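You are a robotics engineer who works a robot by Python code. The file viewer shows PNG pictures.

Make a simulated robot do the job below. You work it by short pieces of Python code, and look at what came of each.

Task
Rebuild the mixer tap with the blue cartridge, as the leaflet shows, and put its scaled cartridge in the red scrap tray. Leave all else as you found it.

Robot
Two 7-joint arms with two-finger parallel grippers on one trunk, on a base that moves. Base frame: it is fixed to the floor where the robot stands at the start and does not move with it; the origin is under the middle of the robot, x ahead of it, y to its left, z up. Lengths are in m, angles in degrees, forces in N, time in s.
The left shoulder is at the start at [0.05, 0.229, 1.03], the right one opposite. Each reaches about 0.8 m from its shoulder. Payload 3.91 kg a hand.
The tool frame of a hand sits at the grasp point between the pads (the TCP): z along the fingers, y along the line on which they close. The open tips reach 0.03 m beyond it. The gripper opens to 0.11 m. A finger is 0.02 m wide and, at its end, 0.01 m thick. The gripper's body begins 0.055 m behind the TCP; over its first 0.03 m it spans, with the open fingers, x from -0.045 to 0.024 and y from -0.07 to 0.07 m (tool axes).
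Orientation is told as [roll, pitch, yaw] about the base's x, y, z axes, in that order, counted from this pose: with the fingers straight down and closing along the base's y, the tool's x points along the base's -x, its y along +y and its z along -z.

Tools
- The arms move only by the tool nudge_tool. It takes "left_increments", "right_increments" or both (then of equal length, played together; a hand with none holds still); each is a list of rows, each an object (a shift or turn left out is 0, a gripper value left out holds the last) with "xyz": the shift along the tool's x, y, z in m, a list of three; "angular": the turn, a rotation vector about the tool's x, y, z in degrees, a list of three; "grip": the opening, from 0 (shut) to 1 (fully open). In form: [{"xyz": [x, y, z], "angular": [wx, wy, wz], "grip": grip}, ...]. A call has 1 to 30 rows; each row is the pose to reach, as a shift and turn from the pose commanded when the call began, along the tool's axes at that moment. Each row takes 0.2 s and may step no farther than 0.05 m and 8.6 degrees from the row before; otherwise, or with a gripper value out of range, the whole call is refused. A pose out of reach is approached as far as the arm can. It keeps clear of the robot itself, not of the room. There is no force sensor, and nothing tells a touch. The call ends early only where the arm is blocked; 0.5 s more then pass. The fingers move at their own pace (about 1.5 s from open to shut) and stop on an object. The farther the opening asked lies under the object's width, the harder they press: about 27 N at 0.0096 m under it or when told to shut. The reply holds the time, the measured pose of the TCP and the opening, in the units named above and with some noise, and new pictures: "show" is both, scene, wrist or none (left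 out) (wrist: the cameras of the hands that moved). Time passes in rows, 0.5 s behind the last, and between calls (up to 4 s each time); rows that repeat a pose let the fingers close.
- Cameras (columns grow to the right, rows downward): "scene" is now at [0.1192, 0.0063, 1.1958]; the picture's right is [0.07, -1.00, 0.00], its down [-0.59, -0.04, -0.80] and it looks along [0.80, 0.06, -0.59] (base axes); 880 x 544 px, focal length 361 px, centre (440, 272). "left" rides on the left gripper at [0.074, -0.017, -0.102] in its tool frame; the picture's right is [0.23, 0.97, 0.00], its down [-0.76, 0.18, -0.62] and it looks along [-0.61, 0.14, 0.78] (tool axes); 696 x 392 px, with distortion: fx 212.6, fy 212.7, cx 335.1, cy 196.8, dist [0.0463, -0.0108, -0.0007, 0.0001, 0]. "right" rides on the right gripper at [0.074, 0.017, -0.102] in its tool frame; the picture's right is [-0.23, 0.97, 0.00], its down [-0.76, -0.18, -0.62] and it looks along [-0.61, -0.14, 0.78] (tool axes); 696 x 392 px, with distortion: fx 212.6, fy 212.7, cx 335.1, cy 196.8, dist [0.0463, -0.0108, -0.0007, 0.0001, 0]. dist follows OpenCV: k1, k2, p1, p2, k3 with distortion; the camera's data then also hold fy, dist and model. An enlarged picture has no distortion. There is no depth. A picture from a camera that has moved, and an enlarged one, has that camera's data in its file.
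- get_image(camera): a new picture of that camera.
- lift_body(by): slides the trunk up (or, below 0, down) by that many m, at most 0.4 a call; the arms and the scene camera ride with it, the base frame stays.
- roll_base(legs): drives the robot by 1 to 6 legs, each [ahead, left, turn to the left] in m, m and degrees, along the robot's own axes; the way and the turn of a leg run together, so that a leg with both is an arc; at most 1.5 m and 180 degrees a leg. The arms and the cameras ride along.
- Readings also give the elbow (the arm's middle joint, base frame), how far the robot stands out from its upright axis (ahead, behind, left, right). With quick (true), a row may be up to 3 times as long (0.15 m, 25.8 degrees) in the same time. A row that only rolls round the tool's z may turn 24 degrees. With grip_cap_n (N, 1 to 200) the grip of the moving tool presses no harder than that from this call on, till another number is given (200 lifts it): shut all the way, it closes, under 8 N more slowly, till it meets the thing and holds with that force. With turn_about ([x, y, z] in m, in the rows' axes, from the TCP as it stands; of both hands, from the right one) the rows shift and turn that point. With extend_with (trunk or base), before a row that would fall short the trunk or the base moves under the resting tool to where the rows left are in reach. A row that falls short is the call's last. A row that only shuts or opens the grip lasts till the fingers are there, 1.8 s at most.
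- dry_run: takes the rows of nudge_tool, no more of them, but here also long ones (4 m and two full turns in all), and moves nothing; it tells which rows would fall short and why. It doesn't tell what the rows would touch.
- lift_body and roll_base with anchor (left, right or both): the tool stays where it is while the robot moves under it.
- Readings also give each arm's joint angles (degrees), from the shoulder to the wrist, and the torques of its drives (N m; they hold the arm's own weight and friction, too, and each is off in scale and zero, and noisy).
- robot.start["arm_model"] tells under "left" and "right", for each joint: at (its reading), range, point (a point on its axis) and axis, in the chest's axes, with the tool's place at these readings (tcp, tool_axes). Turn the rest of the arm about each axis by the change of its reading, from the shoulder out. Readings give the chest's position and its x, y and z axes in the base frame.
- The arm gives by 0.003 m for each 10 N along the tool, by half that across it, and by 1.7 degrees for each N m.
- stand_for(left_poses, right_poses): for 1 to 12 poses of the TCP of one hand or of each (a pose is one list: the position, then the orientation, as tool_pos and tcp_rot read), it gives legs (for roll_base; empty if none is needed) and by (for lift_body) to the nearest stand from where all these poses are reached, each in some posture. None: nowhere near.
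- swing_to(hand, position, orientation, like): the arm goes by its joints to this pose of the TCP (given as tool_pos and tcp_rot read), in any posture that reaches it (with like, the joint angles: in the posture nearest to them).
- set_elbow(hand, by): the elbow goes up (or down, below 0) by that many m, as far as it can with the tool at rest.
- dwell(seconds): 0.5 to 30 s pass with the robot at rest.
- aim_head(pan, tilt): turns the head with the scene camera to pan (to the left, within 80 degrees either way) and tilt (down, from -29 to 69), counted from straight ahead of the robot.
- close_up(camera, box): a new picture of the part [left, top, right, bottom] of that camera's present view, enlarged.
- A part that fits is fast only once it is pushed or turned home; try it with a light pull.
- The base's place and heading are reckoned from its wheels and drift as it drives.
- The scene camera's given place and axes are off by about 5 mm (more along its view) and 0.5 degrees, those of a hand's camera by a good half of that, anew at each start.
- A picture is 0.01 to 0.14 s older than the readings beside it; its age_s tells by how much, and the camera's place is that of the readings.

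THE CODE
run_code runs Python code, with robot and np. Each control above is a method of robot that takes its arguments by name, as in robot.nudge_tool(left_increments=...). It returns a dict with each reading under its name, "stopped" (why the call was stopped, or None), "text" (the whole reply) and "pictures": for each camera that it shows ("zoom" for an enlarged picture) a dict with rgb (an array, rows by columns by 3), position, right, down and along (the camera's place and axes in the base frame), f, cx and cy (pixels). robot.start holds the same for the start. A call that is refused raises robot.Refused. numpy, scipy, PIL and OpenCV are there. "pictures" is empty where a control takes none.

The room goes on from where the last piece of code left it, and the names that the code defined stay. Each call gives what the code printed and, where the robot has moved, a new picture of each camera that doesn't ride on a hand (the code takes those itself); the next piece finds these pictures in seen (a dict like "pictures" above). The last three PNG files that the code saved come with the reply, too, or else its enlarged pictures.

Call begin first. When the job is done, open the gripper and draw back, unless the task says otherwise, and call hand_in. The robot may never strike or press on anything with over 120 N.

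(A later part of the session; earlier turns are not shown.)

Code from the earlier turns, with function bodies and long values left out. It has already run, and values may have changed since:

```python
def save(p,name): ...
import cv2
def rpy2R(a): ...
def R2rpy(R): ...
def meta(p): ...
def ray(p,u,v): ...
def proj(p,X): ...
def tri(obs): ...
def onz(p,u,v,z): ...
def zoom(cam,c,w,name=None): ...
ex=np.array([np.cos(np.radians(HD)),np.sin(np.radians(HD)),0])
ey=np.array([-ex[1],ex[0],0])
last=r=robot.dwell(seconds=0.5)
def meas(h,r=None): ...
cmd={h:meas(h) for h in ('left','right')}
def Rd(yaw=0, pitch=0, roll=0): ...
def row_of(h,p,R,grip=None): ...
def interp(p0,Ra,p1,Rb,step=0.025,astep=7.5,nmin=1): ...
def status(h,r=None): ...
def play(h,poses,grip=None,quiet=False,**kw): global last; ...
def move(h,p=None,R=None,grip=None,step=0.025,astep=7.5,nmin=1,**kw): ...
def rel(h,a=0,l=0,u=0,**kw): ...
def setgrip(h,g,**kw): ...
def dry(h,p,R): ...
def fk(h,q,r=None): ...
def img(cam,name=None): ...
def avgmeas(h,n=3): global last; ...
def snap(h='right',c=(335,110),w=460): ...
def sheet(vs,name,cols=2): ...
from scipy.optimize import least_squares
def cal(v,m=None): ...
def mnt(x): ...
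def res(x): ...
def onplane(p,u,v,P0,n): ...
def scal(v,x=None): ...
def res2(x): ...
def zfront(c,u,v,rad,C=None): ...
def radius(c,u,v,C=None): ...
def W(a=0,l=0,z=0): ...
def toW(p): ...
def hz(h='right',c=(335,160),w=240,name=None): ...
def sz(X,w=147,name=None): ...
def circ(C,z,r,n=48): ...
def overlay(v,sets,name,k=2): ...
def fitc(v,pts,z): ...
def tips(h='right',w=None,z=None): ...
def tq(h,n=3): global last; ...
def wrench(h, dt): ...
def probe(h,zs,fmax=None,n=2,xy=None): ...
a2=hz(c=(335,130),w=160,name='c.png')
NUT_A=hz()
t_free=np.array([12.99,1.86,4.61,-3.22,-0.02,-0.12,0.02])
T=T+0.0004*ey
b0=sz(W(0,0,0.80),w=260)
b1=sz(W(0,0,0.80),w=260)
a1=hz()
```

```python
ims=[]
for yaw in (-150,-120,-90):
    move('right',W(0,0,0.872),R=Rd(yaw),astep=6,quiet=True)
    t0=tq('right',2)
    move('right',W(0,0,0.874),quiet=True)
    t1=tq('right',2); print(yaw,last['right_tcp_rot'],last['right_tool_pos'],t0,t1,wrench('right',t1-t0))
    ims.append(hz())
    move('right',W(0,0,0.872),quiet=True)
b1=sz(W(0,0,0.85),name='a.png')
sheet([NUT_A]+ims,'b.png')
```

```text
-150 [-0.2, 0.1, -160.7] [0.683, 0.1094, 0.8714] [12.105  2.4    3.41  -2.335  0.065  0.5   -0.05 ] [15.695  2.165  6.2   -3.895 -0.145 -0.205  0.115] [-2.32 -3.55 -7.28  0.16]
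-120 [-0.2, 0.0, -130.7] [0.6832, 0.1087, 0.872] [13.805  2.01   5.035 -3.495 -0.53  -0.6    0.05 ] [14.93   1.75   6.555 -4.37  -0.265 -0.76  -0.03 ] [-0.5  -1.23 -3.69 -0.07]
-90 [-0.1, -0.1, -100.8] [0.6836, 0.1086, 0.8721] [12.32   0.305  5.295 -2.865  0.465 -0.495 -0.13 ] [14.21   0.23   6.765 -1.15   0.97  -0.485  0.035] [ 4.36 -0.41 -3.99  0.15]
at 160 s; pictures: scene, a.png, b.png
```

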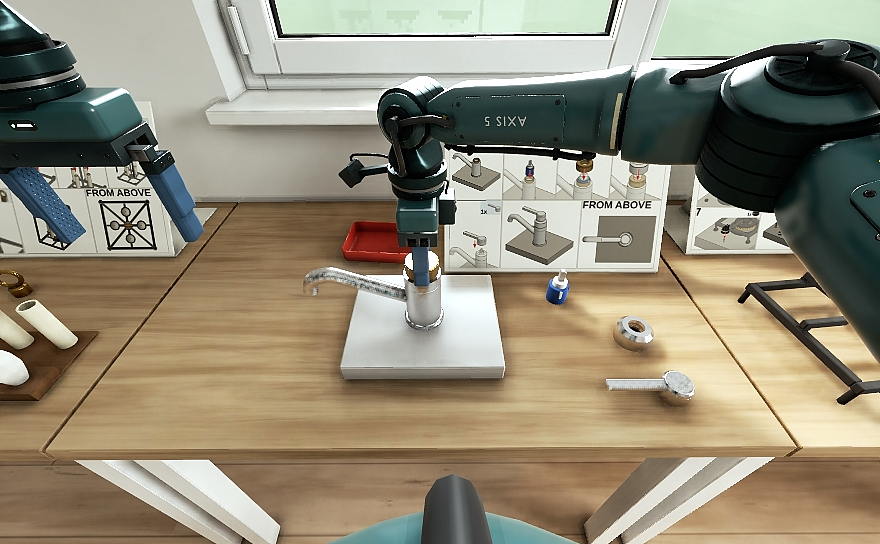

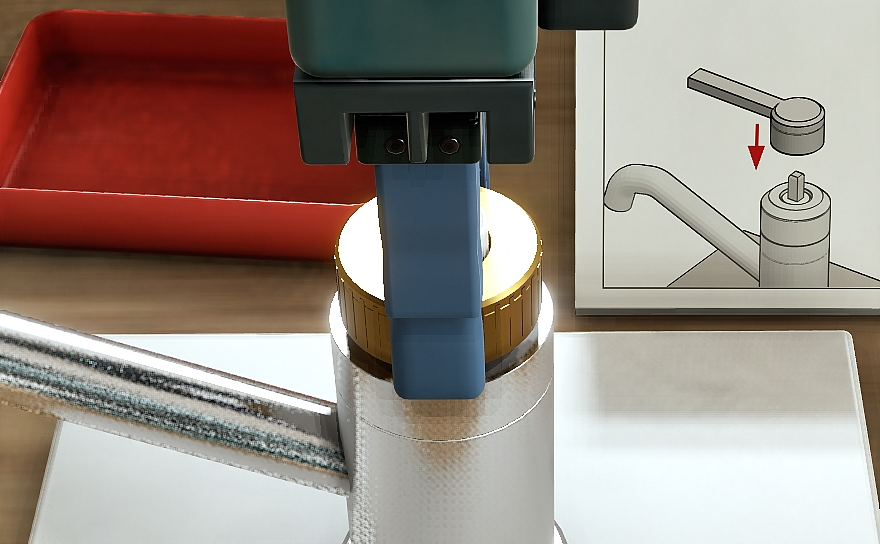

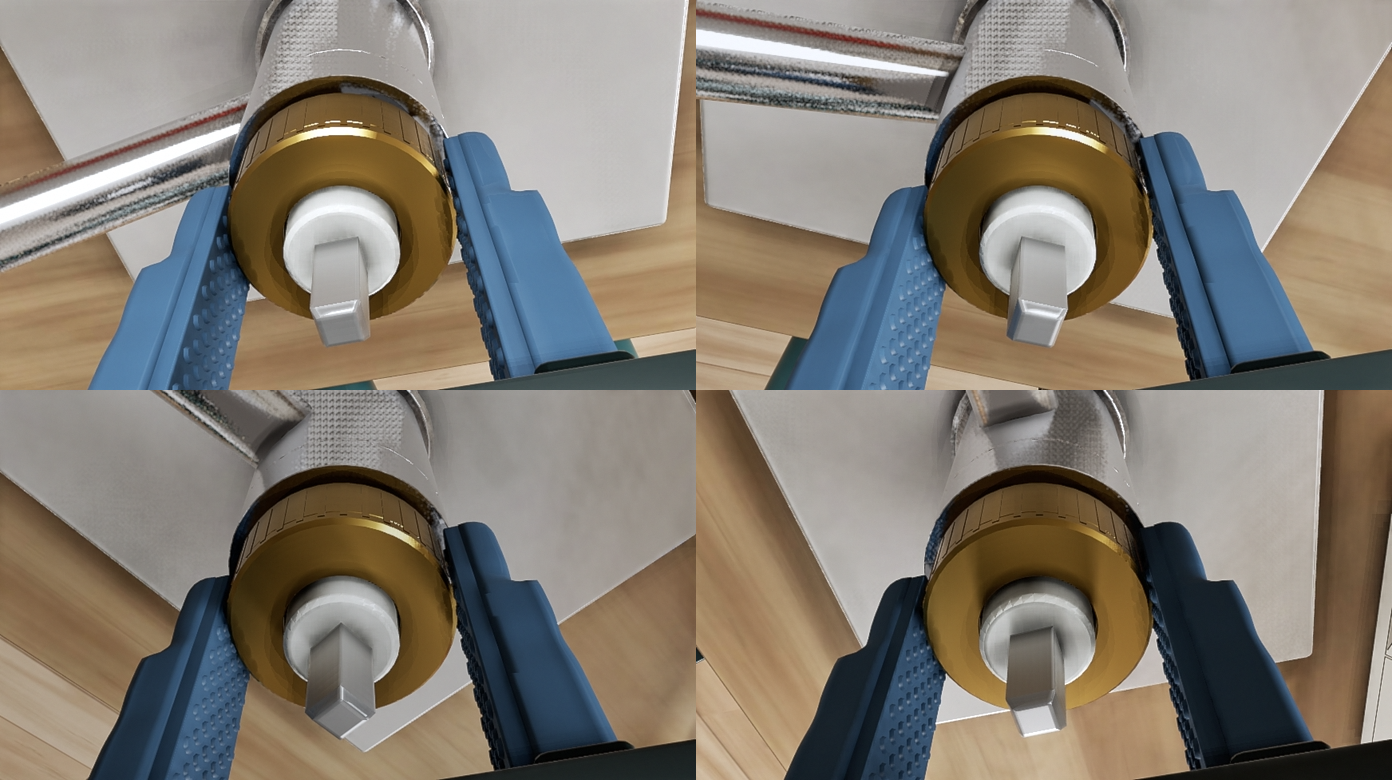

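```python
ims=[]
for yaw in (-60,-30,0,30,45):
    z=0.8715+0.003*(yaw+180)/360
    move('right',W(0,0,z+0.0005),R=Rd(yaw),astep=6,quiet=True)
    t0=tq('right',2); z0=last['right_tool_pos'][2]
    move('right',W(0,0,z+0.0025),quiet=True)
    t1=tq('right',2); F=wrench('right',t1-t0); print(yaw,last['right_tcp_rot'],z0,last['right_tool_pos'],t0[-1],F,last['right_joint angles'][-1])
    ims.append(hz())
    if last['right_tool_pos'][2]-z0>0.0014 and F[2]>-1.2: print('free?'); break
    move('right',W(0,0,z+0.0005),quiet=True)
b1=sz(W(0,0,0.85),name='a.png')
sheet(ims[-4:],'b.png')
```

```text
-60 [0.0, -0.1, -70.7] 0.8724 [0.6844, 0.1087, 0.8724] 0.0 [ 0.5   2.34 -3.95 -0.08] -58.0
-30 [0.1, -0.3, -41.0] 0.8725 [0.6846, 0.1089, 0.8725] -0.035 [ 0.03 -0.03 -3.59 -0.06] -87.0
0 [0.0, -0.4, -11.0] 0.8719 [0.6846, 0.11, 0.8719] -0.04 [ 0.53 -0.56 -3.47  0.04] -116.7
30 [0.1, -0.2, 19.1] 0.872 [0.6846, 0.1104, 0.872] -0.03 [ 0.14 -0.1  -3.95 -0.02] -146.7
45 [0.1, -0.2, 34.2] 0.8721 [0.6845, 0.1105, 0.8721] 0.055 [ 0.23  0.47 -3.41 -0.  ] -161.7
at 181 s; pictures: scene, a.png, b.png
```

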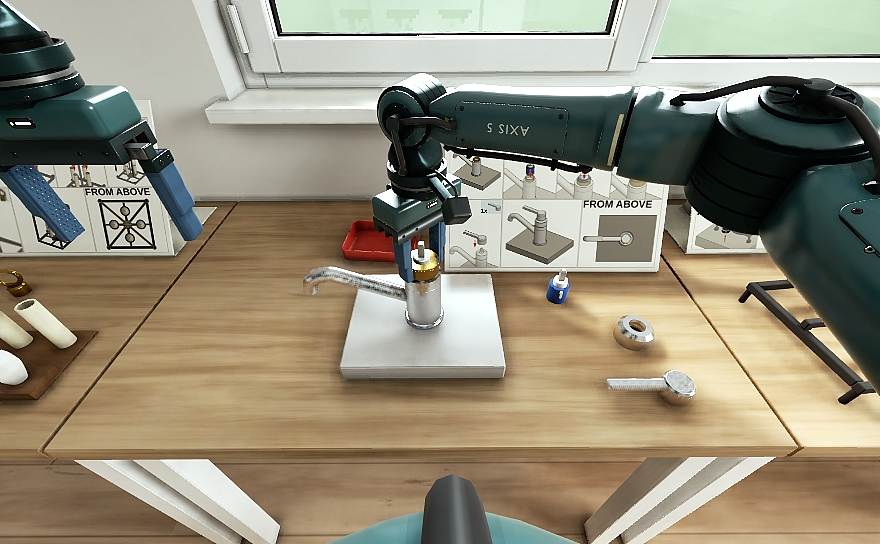

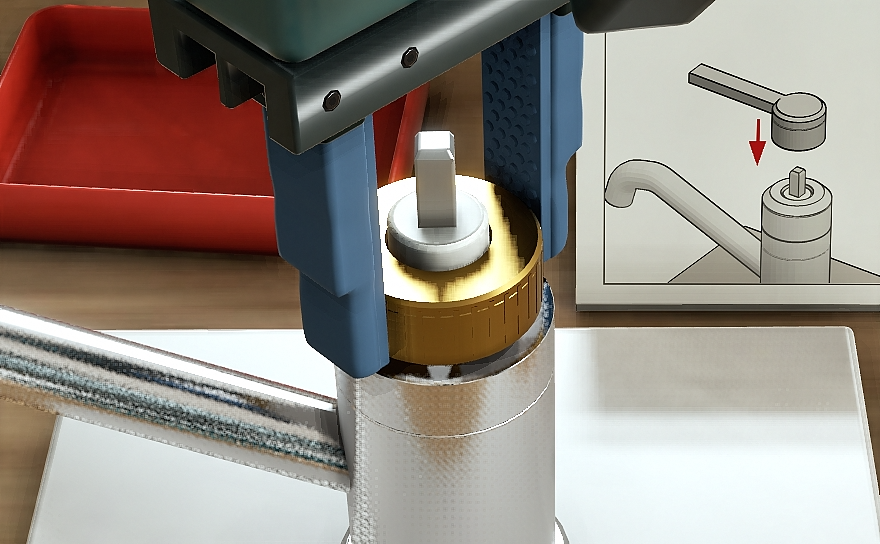

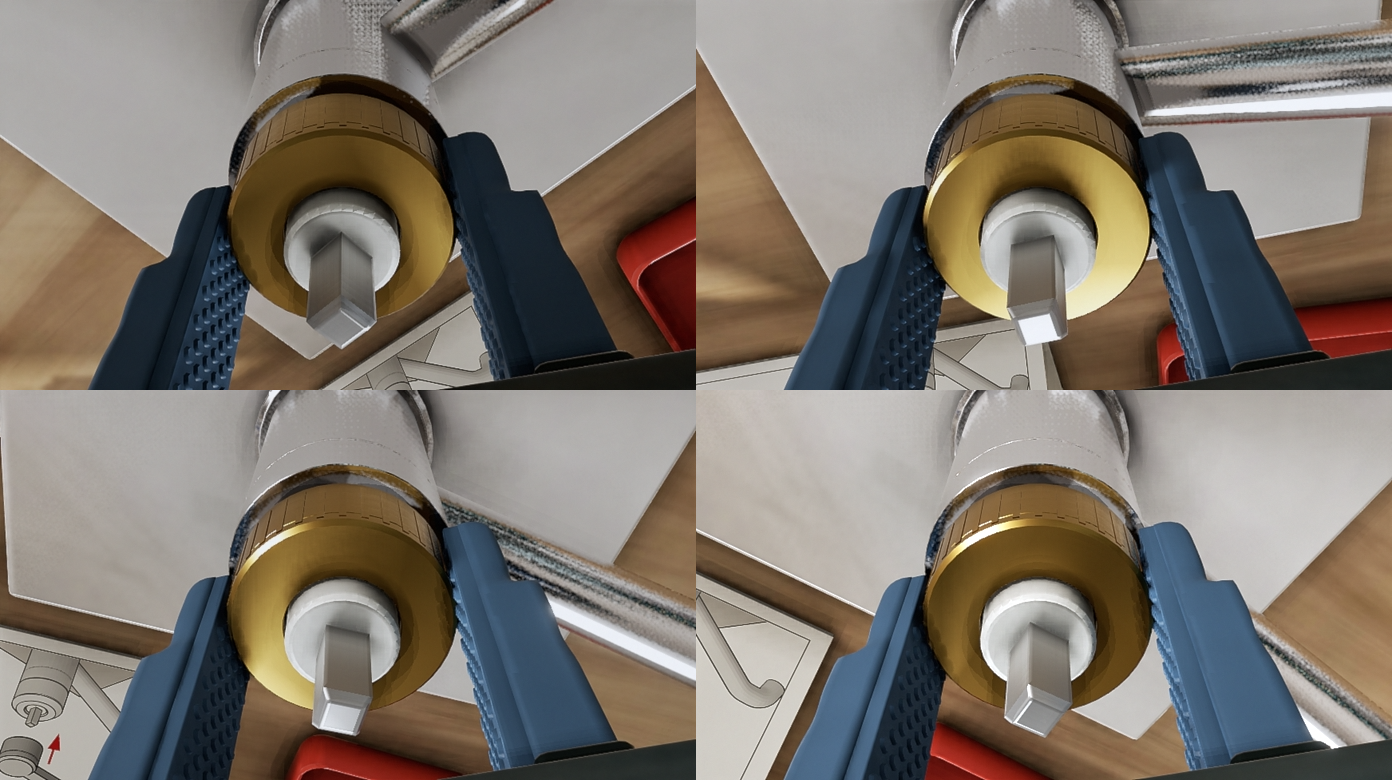

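```python
YAW=45; TURN=225
def spin(yaw,z=None,astep=15,grip=None):
    global YAW
    n=int(max(1,np.ceil(abs(yaw-YAW)/astep))); z0=cmd['right'][0][2]; z=z0 if z is None else z
    ps=[]
    for i in range(1,n+1):
        p=cmd['right'][0].copy(); p[2]=z0+(z-z0)*i/n
        ps.append((p,Rd(YAW+(yaw-YAW)*i/n)))
    # keep each call under 170 degrees
    k=max(1,int(165/(abs(yaw-YAW)/n+1e-9)))
    for i in range(0,n,k):
        r=play('right',ps[i:i+k],grip,quiet=True)
        if r['stopped']: raise RuntimeError('stopped')
    YAW=yaw
move('right',W(0,0,0.8728),quiet=True)
setgrip('right',0.62,quiet=True)
spin(-270,astep=8)
status('right')
setgrip('right',0.0)
ims=[hz()]; zb=0.8728; y0=-270; PITCH=0.0016
for yaw in (-225,-180,-135,-90,-45,0,45):
    z=zb+PITCH*(yaw-y0)/360
    TURN+=yaw-YAW
    spin(yaw,z+0.0005,astep=7.5)
    t0=tq('right',2); z0=last['right_tool_pos'][2]
    move('right',W(0,0,z+0.0025),quiet=True)
    t1=tq('right',2); F=wrench('right',t1-t0); print(TURN,yaw,last['right_tcp_rot'],z0,last['right_tool_pos'],t0[-1],F,last['right_joint angles'][-1])
    ims.append(hz())
    if last['right_tool_pos'][2]-z0>0.0008 or F[2]>-1.2: print('free?'); break
    move('right',W(0,0,z+0.0005),quiet=True)
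b1=sz(W(0,0,0.85),name='a.png')
sheet([ims[0]]+ims[-3:],'b.png')
```

```text
right t 190.5 pos [0.684  0.1097 0.8731] rpy [-0.1, 0.0, 78.9] w 0.0683 err mm (ahead,left,up) [0.6 0.5 0.3] aerr [-0.  -0.1 -0.3] 
   q [116.9, -4.2, -128.3, 67.8, -47.0, 68.5, 144.3] tq [13.3, 2.49, 3.56, -4.44, 0.12, -0.07, 0.05] stopped None
right t 191.6 pos [0.6837 0.1098 0.8731] rpy [-0.1, 0.0, 79.1] w 0.0484 err mm (ahead,left,up) [0.3 0.5 0.3] aerr [-0.  -0.1 -0.1] 
   q [116.9, -4.2, -128.3, 67.8, -47.0, 68.5, 144.2] tq [13.68, 3.19, 3.54, -3.98, -0.17, -0.53, 0.09] stopped None
270 -225 [0.1, 0.0, 124.2] 0.8733 [0.6837, 0.1098, 0.8733] 0.03 [-0.9   2.22 -4.89 -0.09] 102.2
315 -180 [0.1, 0.0, 169.1] 0.8735 [0.6837, 0.1098, 0.8735] 0.010000000000000002 [-1.64 -0.27 -2.8   0.  ] 59.4
360 -135 [-0.1, -0.1, -145.6] 0.8722 [0.6838, 0.1082, 0.8722] 0.0 [-1.03 -0.16 -2.34  0.05] 15.4
405 -90 [-0.1, 0.0, -100.8] 0.8724 [0.6838, 0.1082, 0.8724] 0.0049999999999999975 [-0.54 -0.62 -1.65 -0.01] -28.4
450 -45 [-0.1, -0.1, -56.0] 0.8726 [0.6839, 0.1083, 0.8726] 0.03 [-5.04 -1.43 -2.49 -0.03] -72.3
495 0 [-0.1, 0.2, -10.8] 0.8737 [0.6843, 0.1099, 0.8737] -0.060000000000000005 [-1.16 -0.45 -1.35  0.08] -117.0
540 45 [-0.1, 0.0, 34.0] 0.8739 [0.6843, 0.11, 0.8739] 0.07 [ 4.37  0.74 -2.41  0.01] -161.4
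at 222 s; pictures: scene, a.png, b.png
```

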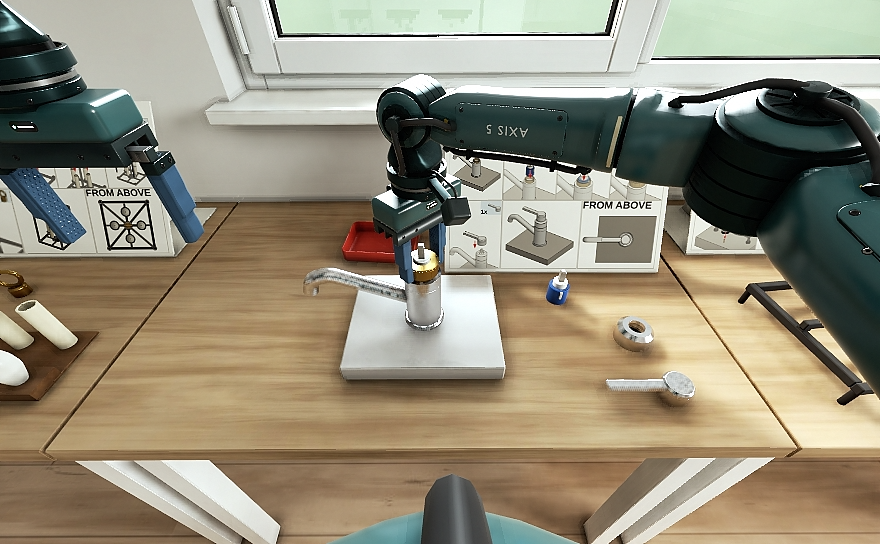

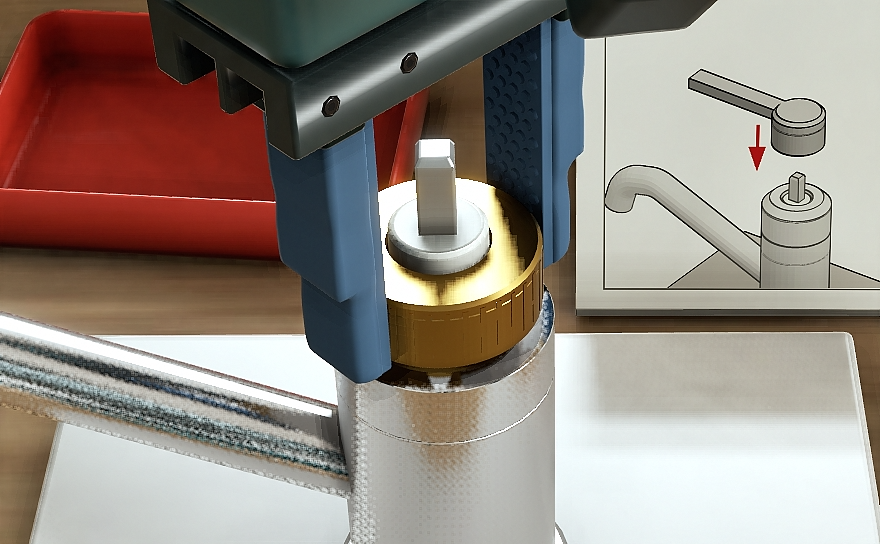

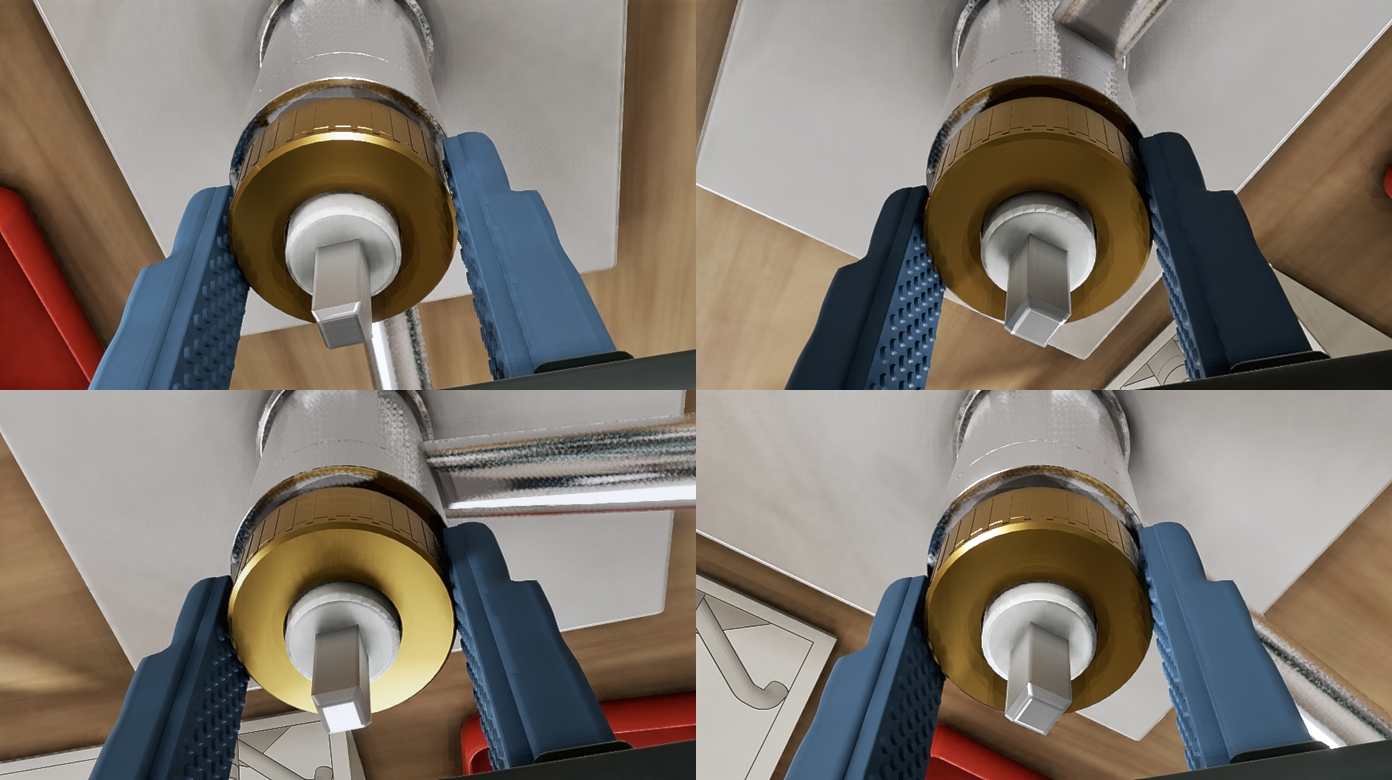

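```python
PITCH=0.0015
def unscrew_stroke():
    global TURN
    zb=0.8715+PITCH*TURN/360
    move('right',W(0,0,zb),quiet=True)
    setgrip('right',0.62,quiet=True)
    spin(-270,astep=8)
    setgrip('right',0.0)
    ims=[hz()]; free=False
    for yaw in (-225,-180,-135,-90,-45,0,45):
        TURN+=yaw-YAW
        z=0.8715+PITCH*TURN/360
        spin(yaw,z+0.0005,astep=7.5)
        t0=tq('right',2); z0=last['right_tool_pos'][2]
        move('right',W(0,0,z+0.0025),quiet=True)
        t1=tq('right',2); F=wrench('right',t1-t0); print(TURN,yaw,last['right_tcp_rot'],z0,last['right_tool_pos'],t0[-1],F,last['right_joint angles'][-1])
        ims.append(hz())
        if abs(last['right_tool_pos'][2]-z0)>0.0005: print('free?'); free=True; break
        move('right',W(0,0,z+0.0005),quiet=True)
    b1=sz(W(0,0,0.85),name='a.png')
    sheet([ims[0]]+ims[-3:],'b.png')
    return free
unscrew_stroke()
```

```text
right t 233.8 pos [0.6839 0.1091 0.873 ] rpy [-0.2, 0.2, 78.9] w 0.0483 err mm (ahead,left,up) [ 0.6 -0.1 -0.8] aerr [-0.2 -0.2 -0.3] 
   q [116.9, -4.0, -127.7, 67.9, -47.6, 68.9, 144.7] tq [13.37, 3.13, 3.82, -3.67, -0.06, -0.31, 0.14] stopped None
585 -225 [-0.1, 0.0, 124.0] 0.8732 [0.6838, 0.109, 0.8732] 0.01 [-0.74 -0.93 -5.62  0.03] 102.7
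630 -180 [-0.1, 0.0, 169.0] 0.8733 [0.6838, 0.1089, 0.8734] 0.04 [ 3.85  0.42 -5.04  0.02] 59.7
675 -135 [-0.2, 0.0, -146.0] 0.8741 [0.6841, 0.1095, 0.8741] 0.034999999999999996 [-0.99 -0.22 -4.78  0.01] 15.9
720 -90 [-0.3, 0.0, -101.2] 0.8743 [0.6841, 0.1095, 0.8743] 0.065 [ 3.56  0.12 -5.56 -0.03] -27.9
765 -45 [-0.1, 0.0, -55.8] 0.8745 [0.6842, 0.1095, 0.8745] 0.125 [-0.76  0.14 -5.06 -0.11] -72.8
810 0 [-0.2, 0.0, -10.7] 0.8731 [0.6829, 0.1088, 0.8731] -0.019999999999999997 [-0.22  0.44 -2.47  0.01] -117.0
855 45 [-0.1, 0.0, 34.3] 0.8733 [0.6829, 0.1089, 0.8733] 0.02 [-0.56  0.12 -2.82  0.06] -161.6
at 265 s; pictures: scene, a.png, b.png
```

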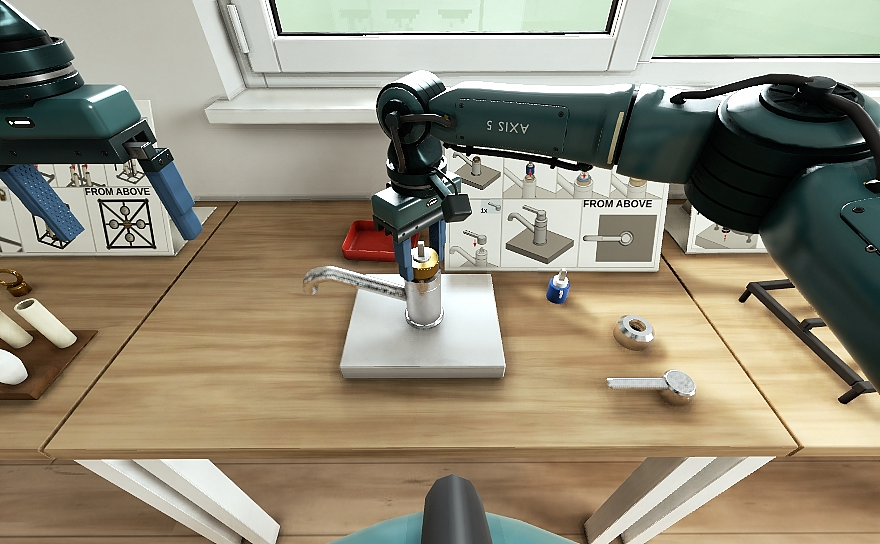

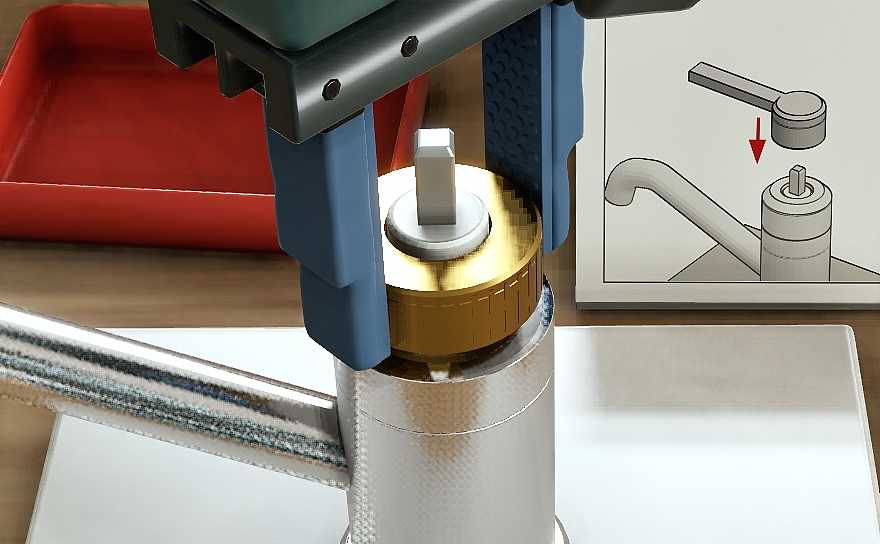

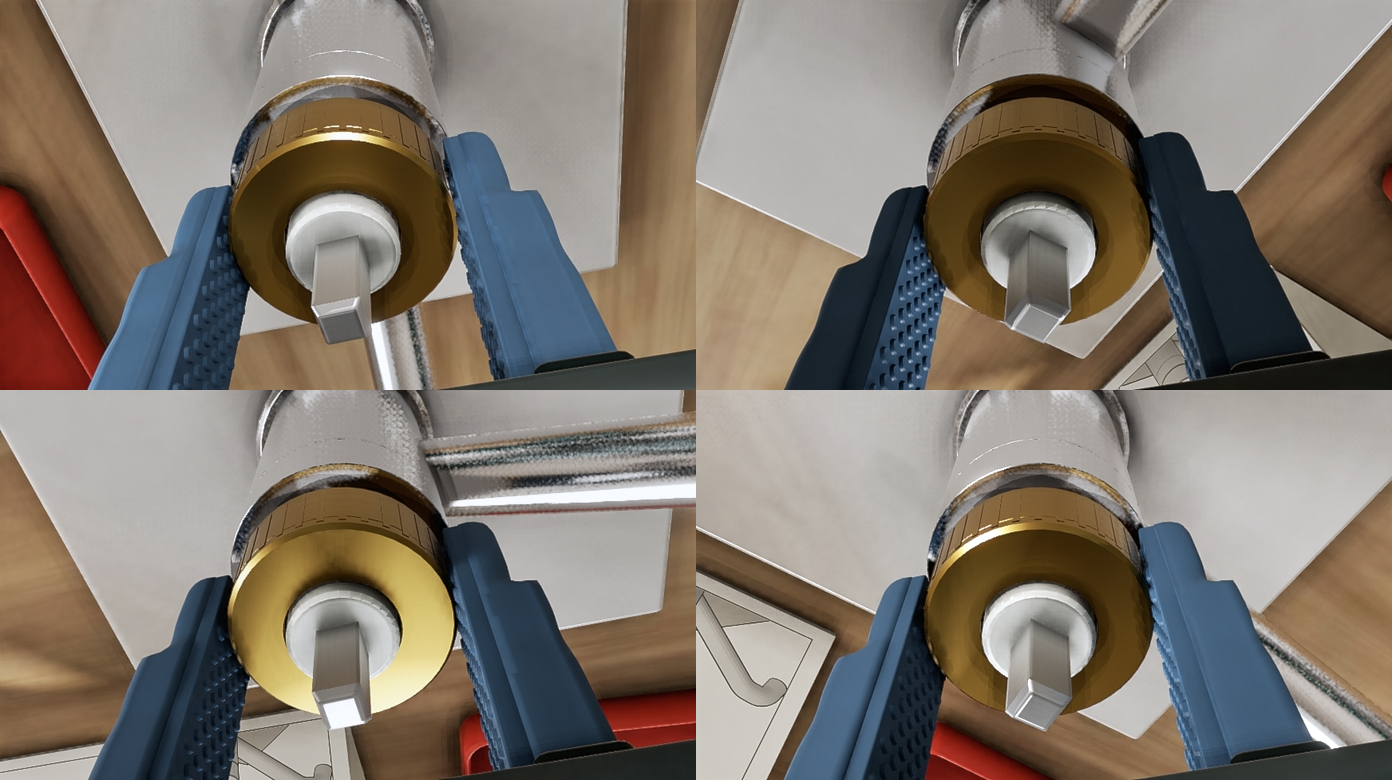

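```python
unscrew_stroke()
```

```text
right t 276.5 pos [0.6829 0.1092 0.8731] rpy [-0.3, 0.1, 79.1] w 0.0482 err mm (ahead,left,up) [-0.4 -0.2 -2. ] aerr [-0.2 -0.3 -0.1] 
   q [116.2, -3.5, -126.3, 67.7, -49.1, 69.9, 145.0] tq [13.08, 2.74, 3.73, -3.86, 0.03, -0.16, 0.12] stopped None
900 -225 [-0.2, 0.0, 124.0] 0.8733 [0.6825, 0.1091, 0.8733] 0.045 [-1.32 -0.39 -4.68  0.01] 103.1
945 -180 [-0.2, 0.1, 169.1] 0.8734 [0.6824, 0.1088, 0.8735] 0.03 [-1.03  0.2  -5.16 -0.03] 59.8
990 -135 [-0.2, 0.0, -145.6] 0.8736 [0.6825, 0.1085, 0.8736] -0.035 [ 3.57  0.52 -4.52  0.12] 15.9
1035 -90 [-0.2, 0.0, -100.5] 0.8759 [0.6842, 0.1091, 0.8759] 0.05 [-0.58  0.03 -2.98  0.03] -28.4
1080 -45 [-0.2, 0.1, -55.9] 0.8761 [0.6839, 0.1091, 0.8781] -0.02 [-3.2   0.24  0.03  0.02] -72.6
free?
at 300 s; pictures: scene, a.png, b.png
```

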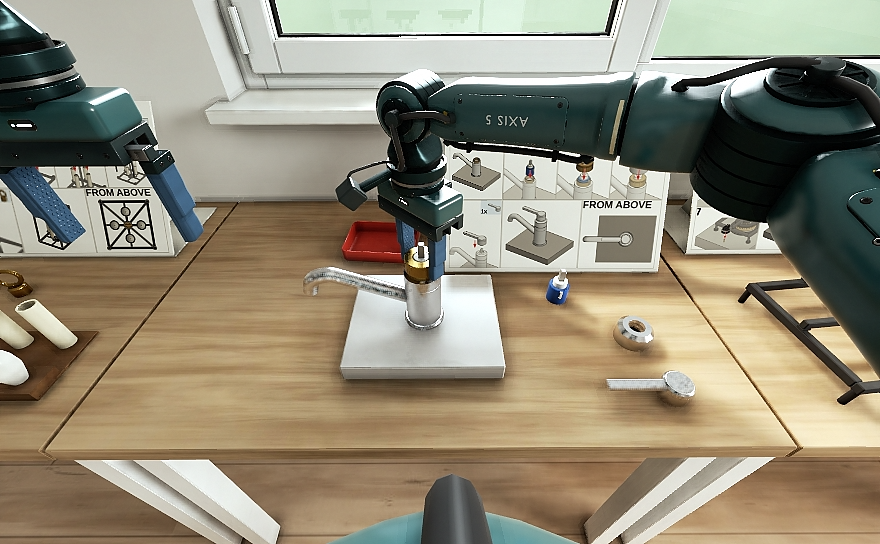

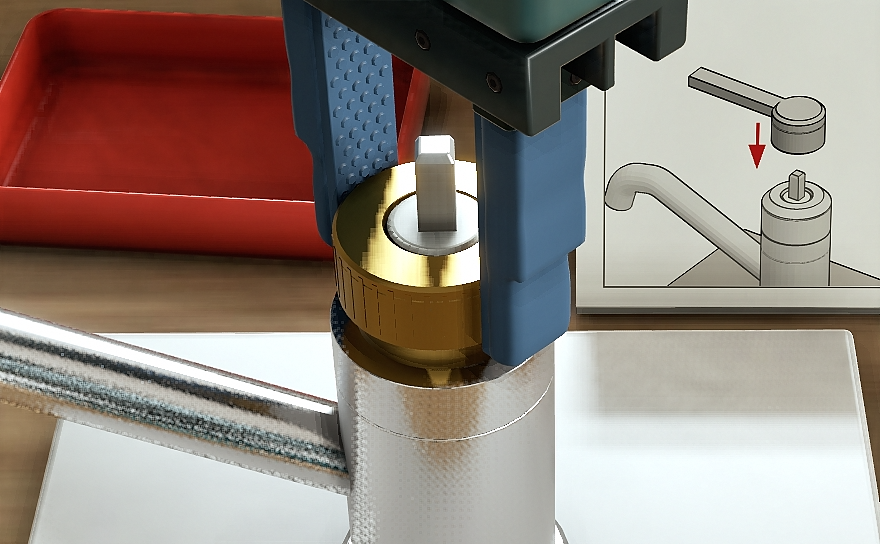

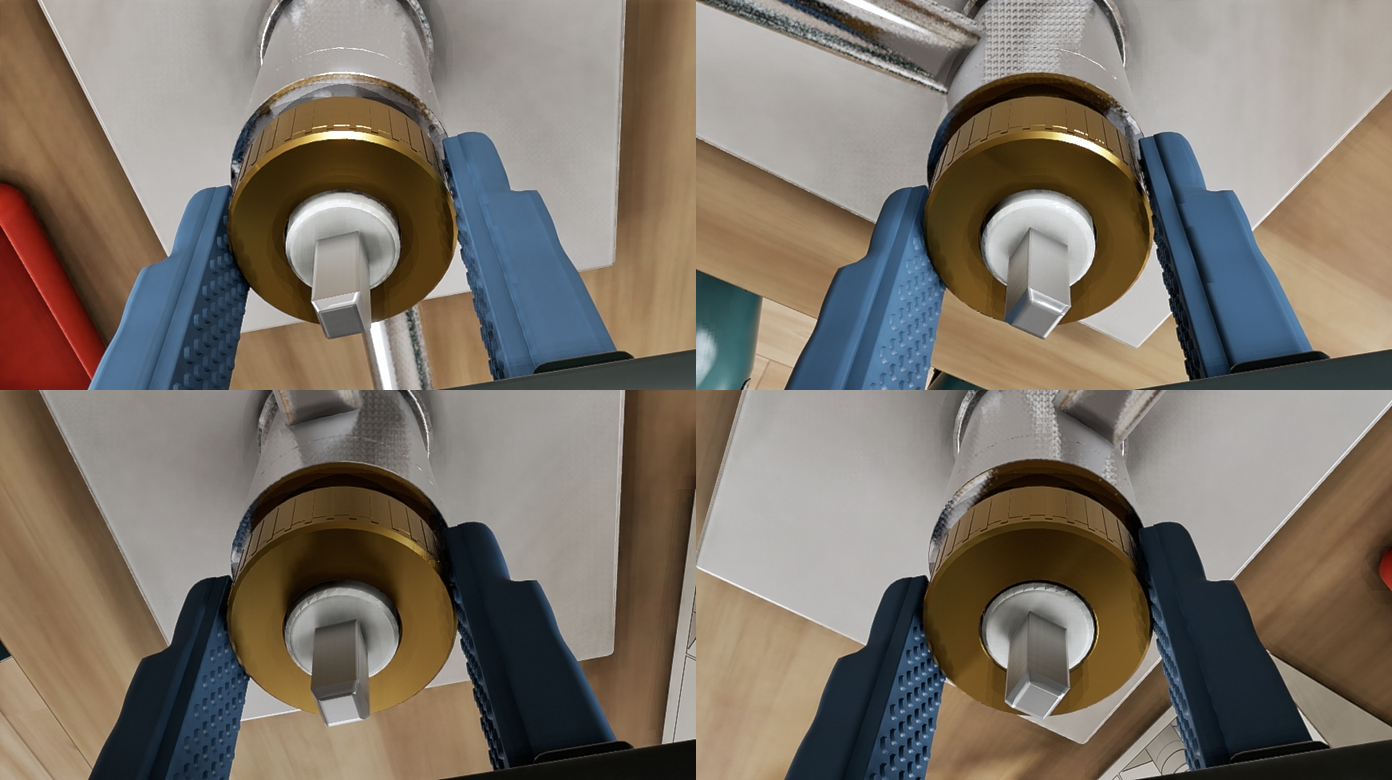

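```python
NUT_FREE=(TURN,YAW,0.8715+PITCH*TURN/360); NUT_AF=hz()
move('right',W(0,0,0.90),step=0.003,quiet=True)
move('right',W(0,0,0.95),step=0.008)
spin(0,astep=7.5)
NUT_A2=hz(); CART_B0=sz(W(0,0,0.86),name='a.png')
move('right',W(-0.05,-0.205,0.95),step=0.03,quiet=True)
move('right',W(-0.05,-0.205,0.77),step=0.025,quiet=True)
move('right',W(-0.05,-0.205,0.748),step=0.005)
probe('right',np.arange(0.7445,0.734,-0.0015),fmax=3)
a1=hz(); sheet([NUT_A2,a1],'b.png')
```

```text
right t 303.4 pos [0.6839 0.1096 0.9497] rpy [-0.2, 0.0, -55.9] w 0.0482 err mm (ahead,left,up) [ 0.5  0.4 -0.3] aerr [-0.1  0.2 -0.1] 
   q [108.3, 2.2, -98.1, 63.8, -70.3, 91.8, -74.3] tq [13.6, 1.47, 5.29, -2.74, 0.14, -0.02, -0.01] stopped None
right t 310.6 pos [ 0.5952 -0.0828  0.7473] rpy [0.0, 0.1, -10.9] w 0.0482 err mm (ahead,left,up) [-0.7 -0.2 -0.7] aerr [ 0.   0.1 -0.1] 
   q [90.1, 39.8, -107.6, 99.9, -93.0, 72.9, -119.4] tq [11.32, 0.23, 5.86, -0.01, 0.02, -0.17, -0.06] stopped None
z 0.7445 meas 0.7437 F [-0.64 -0.07  0.4   0.02] w 0.0482
z 0.743 meas 0.7433 F [-0.2  -0.08  0.34  0.04] w 0.0482
z 0.7415 meas 0.7419 F [-0.3  -0.29  0.86  0.02] w 0.0482
z 0.74 meas 0.7406 F [ 0.12 -0.02  1.28  0.05] w 0.0482
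z 0.7385 meas 0.7406 F [-1.06 -3.5   5.92  0.09] w 0.0481
at 320 s; pictures: scene, a.png, b.png
```

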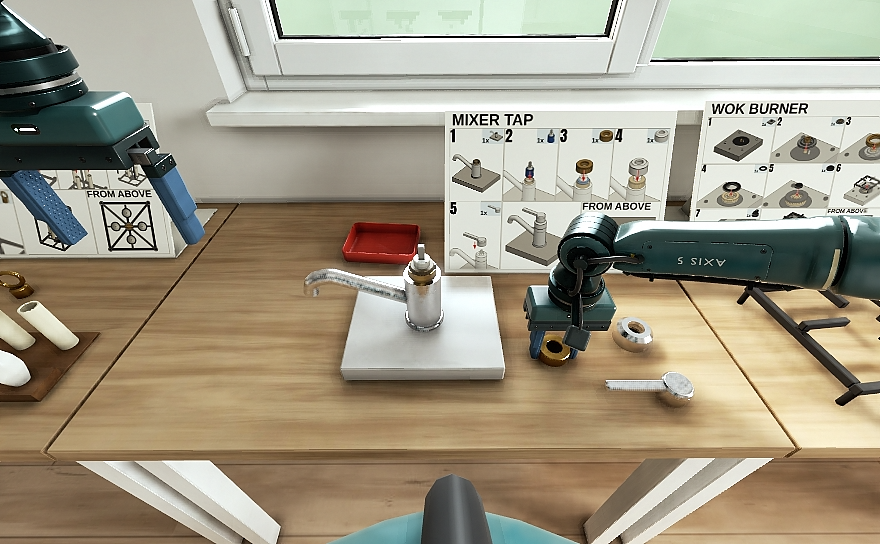

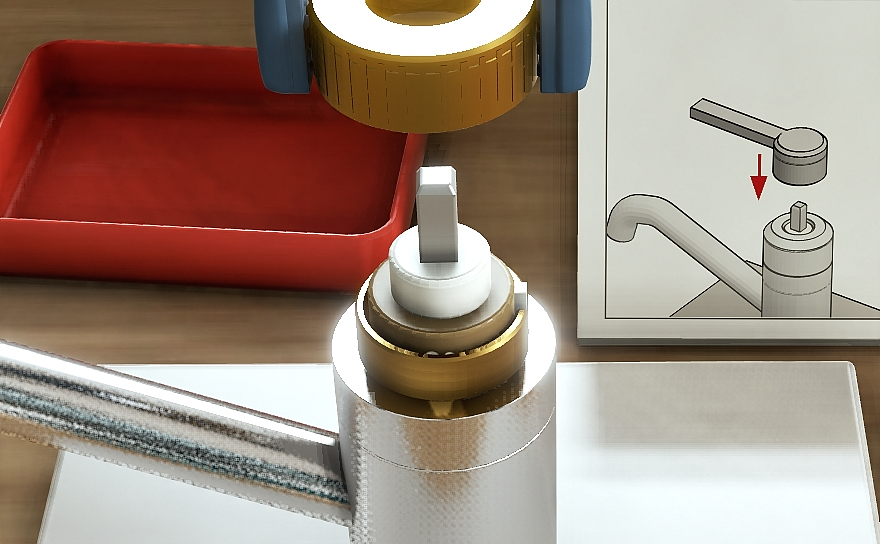

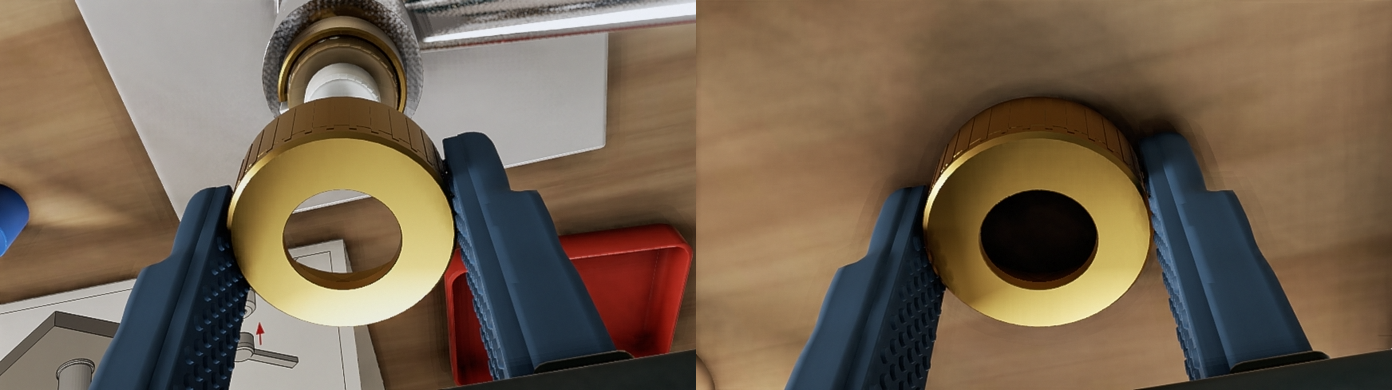

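```python
move('right',W(-0.05,-0.205,0.7399),quiet=True)
NUT_PARK=(cmd['right'][0].copy(),cmd['right'][1].copy())
setgrip('right',0.5,quiet=True); setgrip('right',0.65)
move('right',W(-0.05,-0.205,0.80),step=0.012,quiet=True)
move('right',W(-0.05,-0.205,0.95),quiet=True)
move('right',W(0,0,0.95),step=0.03,quiet=True)
move('right',W(0,0,0.90),step=0.012)
OLDV={}
for yaw in (0,-90,-180,-270):
    spin(yaw,astep=8); OLDV[yaw]=hz(c=(335,150),w=130)
sheet(list(OLDV.values()),'a.png')
rel('left',l=0.14,a=0.02)
```

```text
right t 321.9 pos [ 0.5952 -0.0814  0.7399] rpy [0.1, 0.0, -10.8] w 0.0709 err mm (ahead,left,up) [-1.   1.2  0. ] aerr [ 0.1 -0.  -0. ] 
   q [89.2, 39.6, -107.8, 99.4, -93.7, 72.1, -119.5] tq [10.72, 0.68, 4.95, -0.28, 0.05, 0.18, 0.03] stopped None
right t 329.0 pos [0.6837 0.109  0.898 ] rpy [0.1, 0.0, -10.9] w 0.0714 err mm (ahead,left,up) [ 0.5 -0.3 -2. ] aerr [ 0.1 -0.  -0.1] 
   q [102.0, 3.3, -97.9, 66.9, -76.1, 88.2, -117.3] tq [13.71, 1.76, 5.39, -1.41, 0.03, -0.14, 0.08] stopped None
left t 339.2 pos [0.6827 0.5382 1.0055] rpy [-0.1, 0.1, -10.7] w 0.1103 err mm (ahead,left,up) [ 1.8  0.8 -2.3] aerr [-0.1  0.   0. ] 
   q [112.0, 71.1, -87.8, 87.4, 96.5, -113.3, 17.8] tq [7.45, -2.02, 9.02, 1.16, 0.03, 0.15, 0.03] stopped None
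at 339 s; pictures: scene, a.png
```

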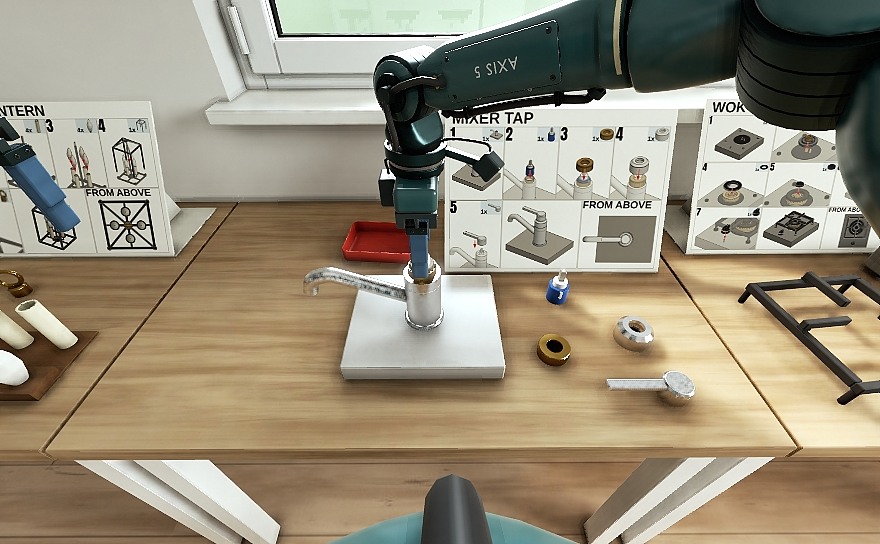

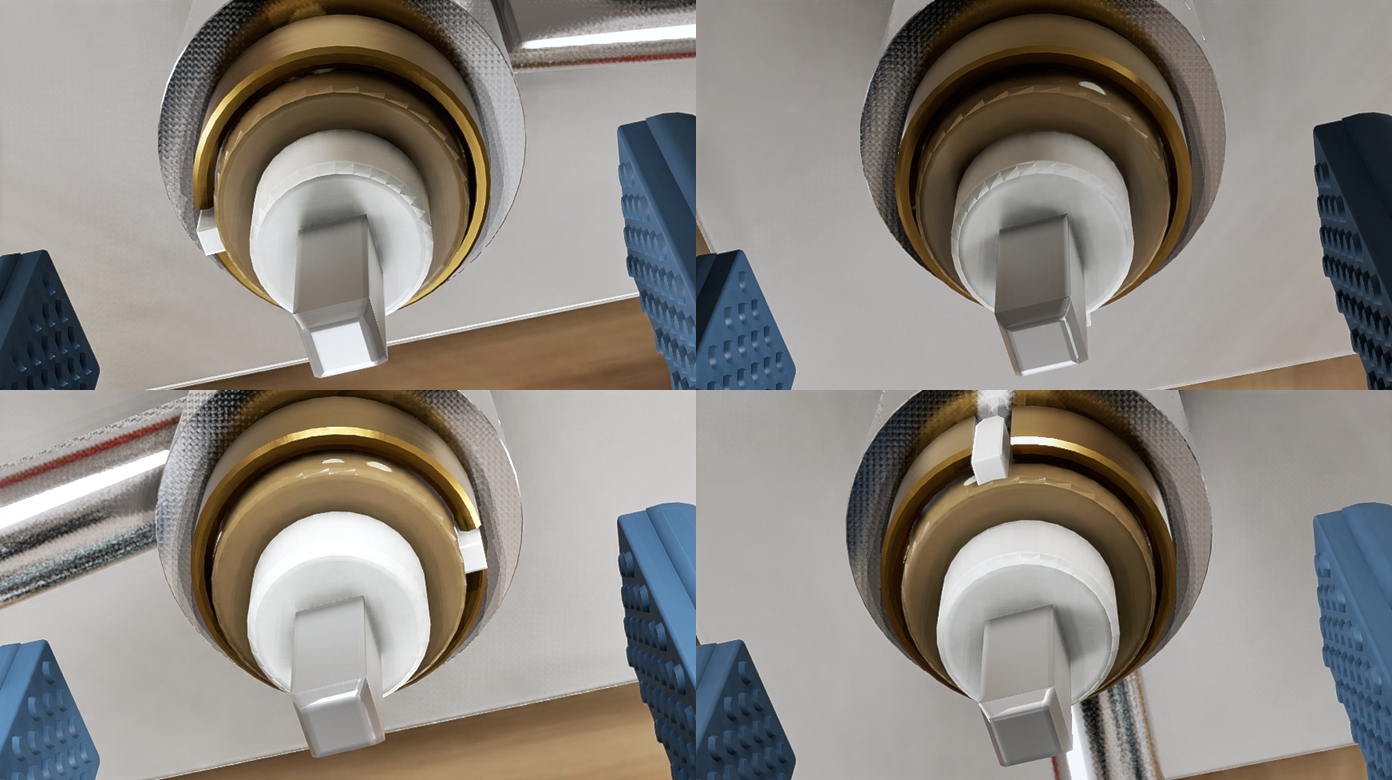

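```python
def edgefit(v,C,z,r,span=0.002,arc=None,sign=0,n=90,show=None):
    # fits a level circle to the strongest edges near a guess
    g=cv2.GaussianBlur(np.asarray(v['rgb']).astype(np.float32),(0,0),0.8)
    Q=[];rs=np.linspace(r-span,r+span,41)
    cam=v['position'][:2]-C[:2]; a0=np.arctan2(cam[1],cam[0])
    for t in a0+np.radians(np.linspace(*(arc or (-180,180)),n)):
        P=np.stack([C[0]+rs*np.cos(t),C[1]+rs*np.sin(t),np.full(41,z)],1); uv=proj(v,P).astype(np.float32)
        if uv.min()<1 or uv[:,0].max()>g.shape[1]-2 or uv[:,1].max()>g.shape[0]-2: continue
        s=cv2.remap(g,uv[None,:,0],uv[None,:,1],cv2.INTER_LINEAR)[0]
        d=np.gradient(s,axis=0); d=np.abs(d).sum(1) if sign==0 else sign*d.sum(1)
        Q.append(P[np.argmax(d)])
    Q=np.array(Q)
    s=least_squares(lambda x:np.linalg.norm(Q[:,:2]-x[:2],axis=1)-x[2],[C[0],C[1],r],loss='cauchy',f_scale=0.0002,x_scale=0.001)
    Cn=np.array([s.x[0],s.x[1],z])
    if show: overlay(v,[Q,circ(Cn,z,s.x[2])],show)
    return Cn,round(s.x[2],5),round(float(np.median(np.abs(s.fun))),5)
for yaw,v in OLDV.items():
    C,r_,e=edgefit(v,T,0.8384,0.0272,span=0.003,arc=(-120,120)); print(yaw,toW(C),r_,e)
status('right')
v=hz(c=(335,150),w=130); C,r_,e=edgefit(v,T,0.8384,0.0272,span=0.003,arc=(-120,120),show='a.png'); print(toW(C),r_,e)
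```

```text
0 [0.0006 0.0003 0.8384] 0.02716 0.00011
-90 [ 0.0011 -0.0007  0.8384] 0.02719 8e-05
-180 [ 0.0022 -0.0003  0.8384] 0.02653 0.00039
-270 [0.0011 0.0007 0.8384] 0.02725 7e-05
right t 339.2 pos [0.6825 0.109  0.8987] rpy [0.0, 0.2, 79.2] w 0.0714 err mm (ahead,left,up) [-0.7 -0.5 -1.3] aerr [-0.2  0.  -0. ] 
   q [118.7, -3.3, -125.7, 67.1, -47.1, 72.4, 144.0] tq [12.52, 2.56, 4.16, -4.79, 0.17, 0.15, 0.02] stopped None
[0.0008 0.0009 0.8384] 0.02726 7e-05
at 339 s; pictures: a.png
```

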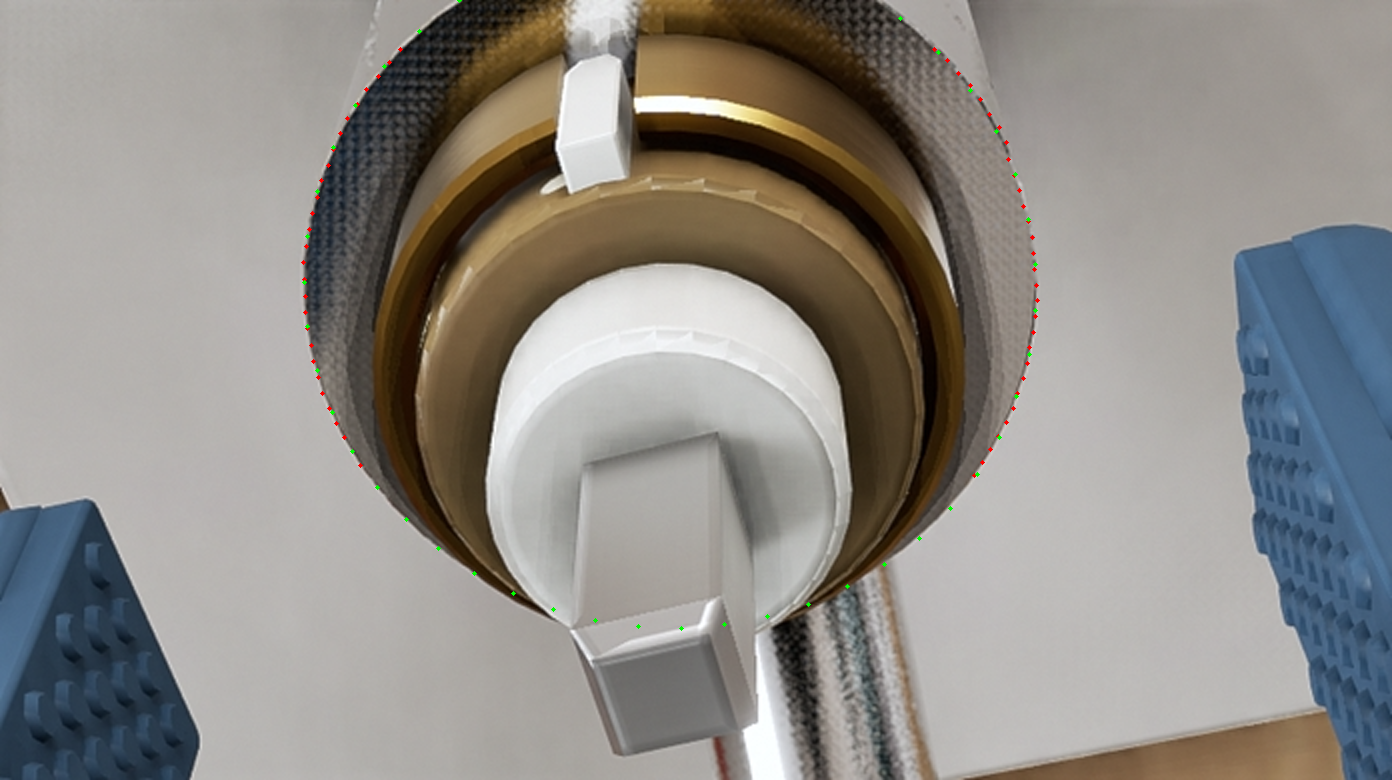

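```python
T=T+0.0007*ex+0.0003*ey
move('right',W(0,0,0.899),grip=0.25,quiet=True); setgrip('right',0.25,quiet=True)
t_free=tq('right')
OLD_A0=hz(c=(335,150),w=130)
setgrip('right',0.0)
print(wrench('right',tq('right')-t_free))
OLD_A=hz(c=(335,150),w=130)
probe('right',[0.9005,0.902,0.904],fmax=8)
a1=hz(c=(335,150),w=130)
sheet([OLD_A0,OLD_A,a1],'a.png')
```

```text
right t 342.6 pos [0.6842 0.1091 0.8977] rpy [-0.1, 0.1, 79.3] w 0.008 err mm (ahead,left,up) [ 0.2 -0.4 -1.3] aerr [-0.1 -0.1  0.1] 
   q [118.6, -3.3, -125.7, 67.1, -47.2, 72.2, 144.0] tq [13.61, 3.18, 3.67, -3.59, 0.3, 0.15, 0.04] stopped None
[1.93 0.13 0.42 0.01]
z 0.9005 meas 0.8994 F [-2.58 -0.03 -0.7  -0.04] w 0.008
z 0.902 meas 0.901 F [-3.33 -0.09 -0.51 -0.05] w 0.008
z 0.904 meas 0.9036 F [-2.68  0.01 -0.74 -0.08] w 0.008
at 351 s; pictures: scene, a.png
```

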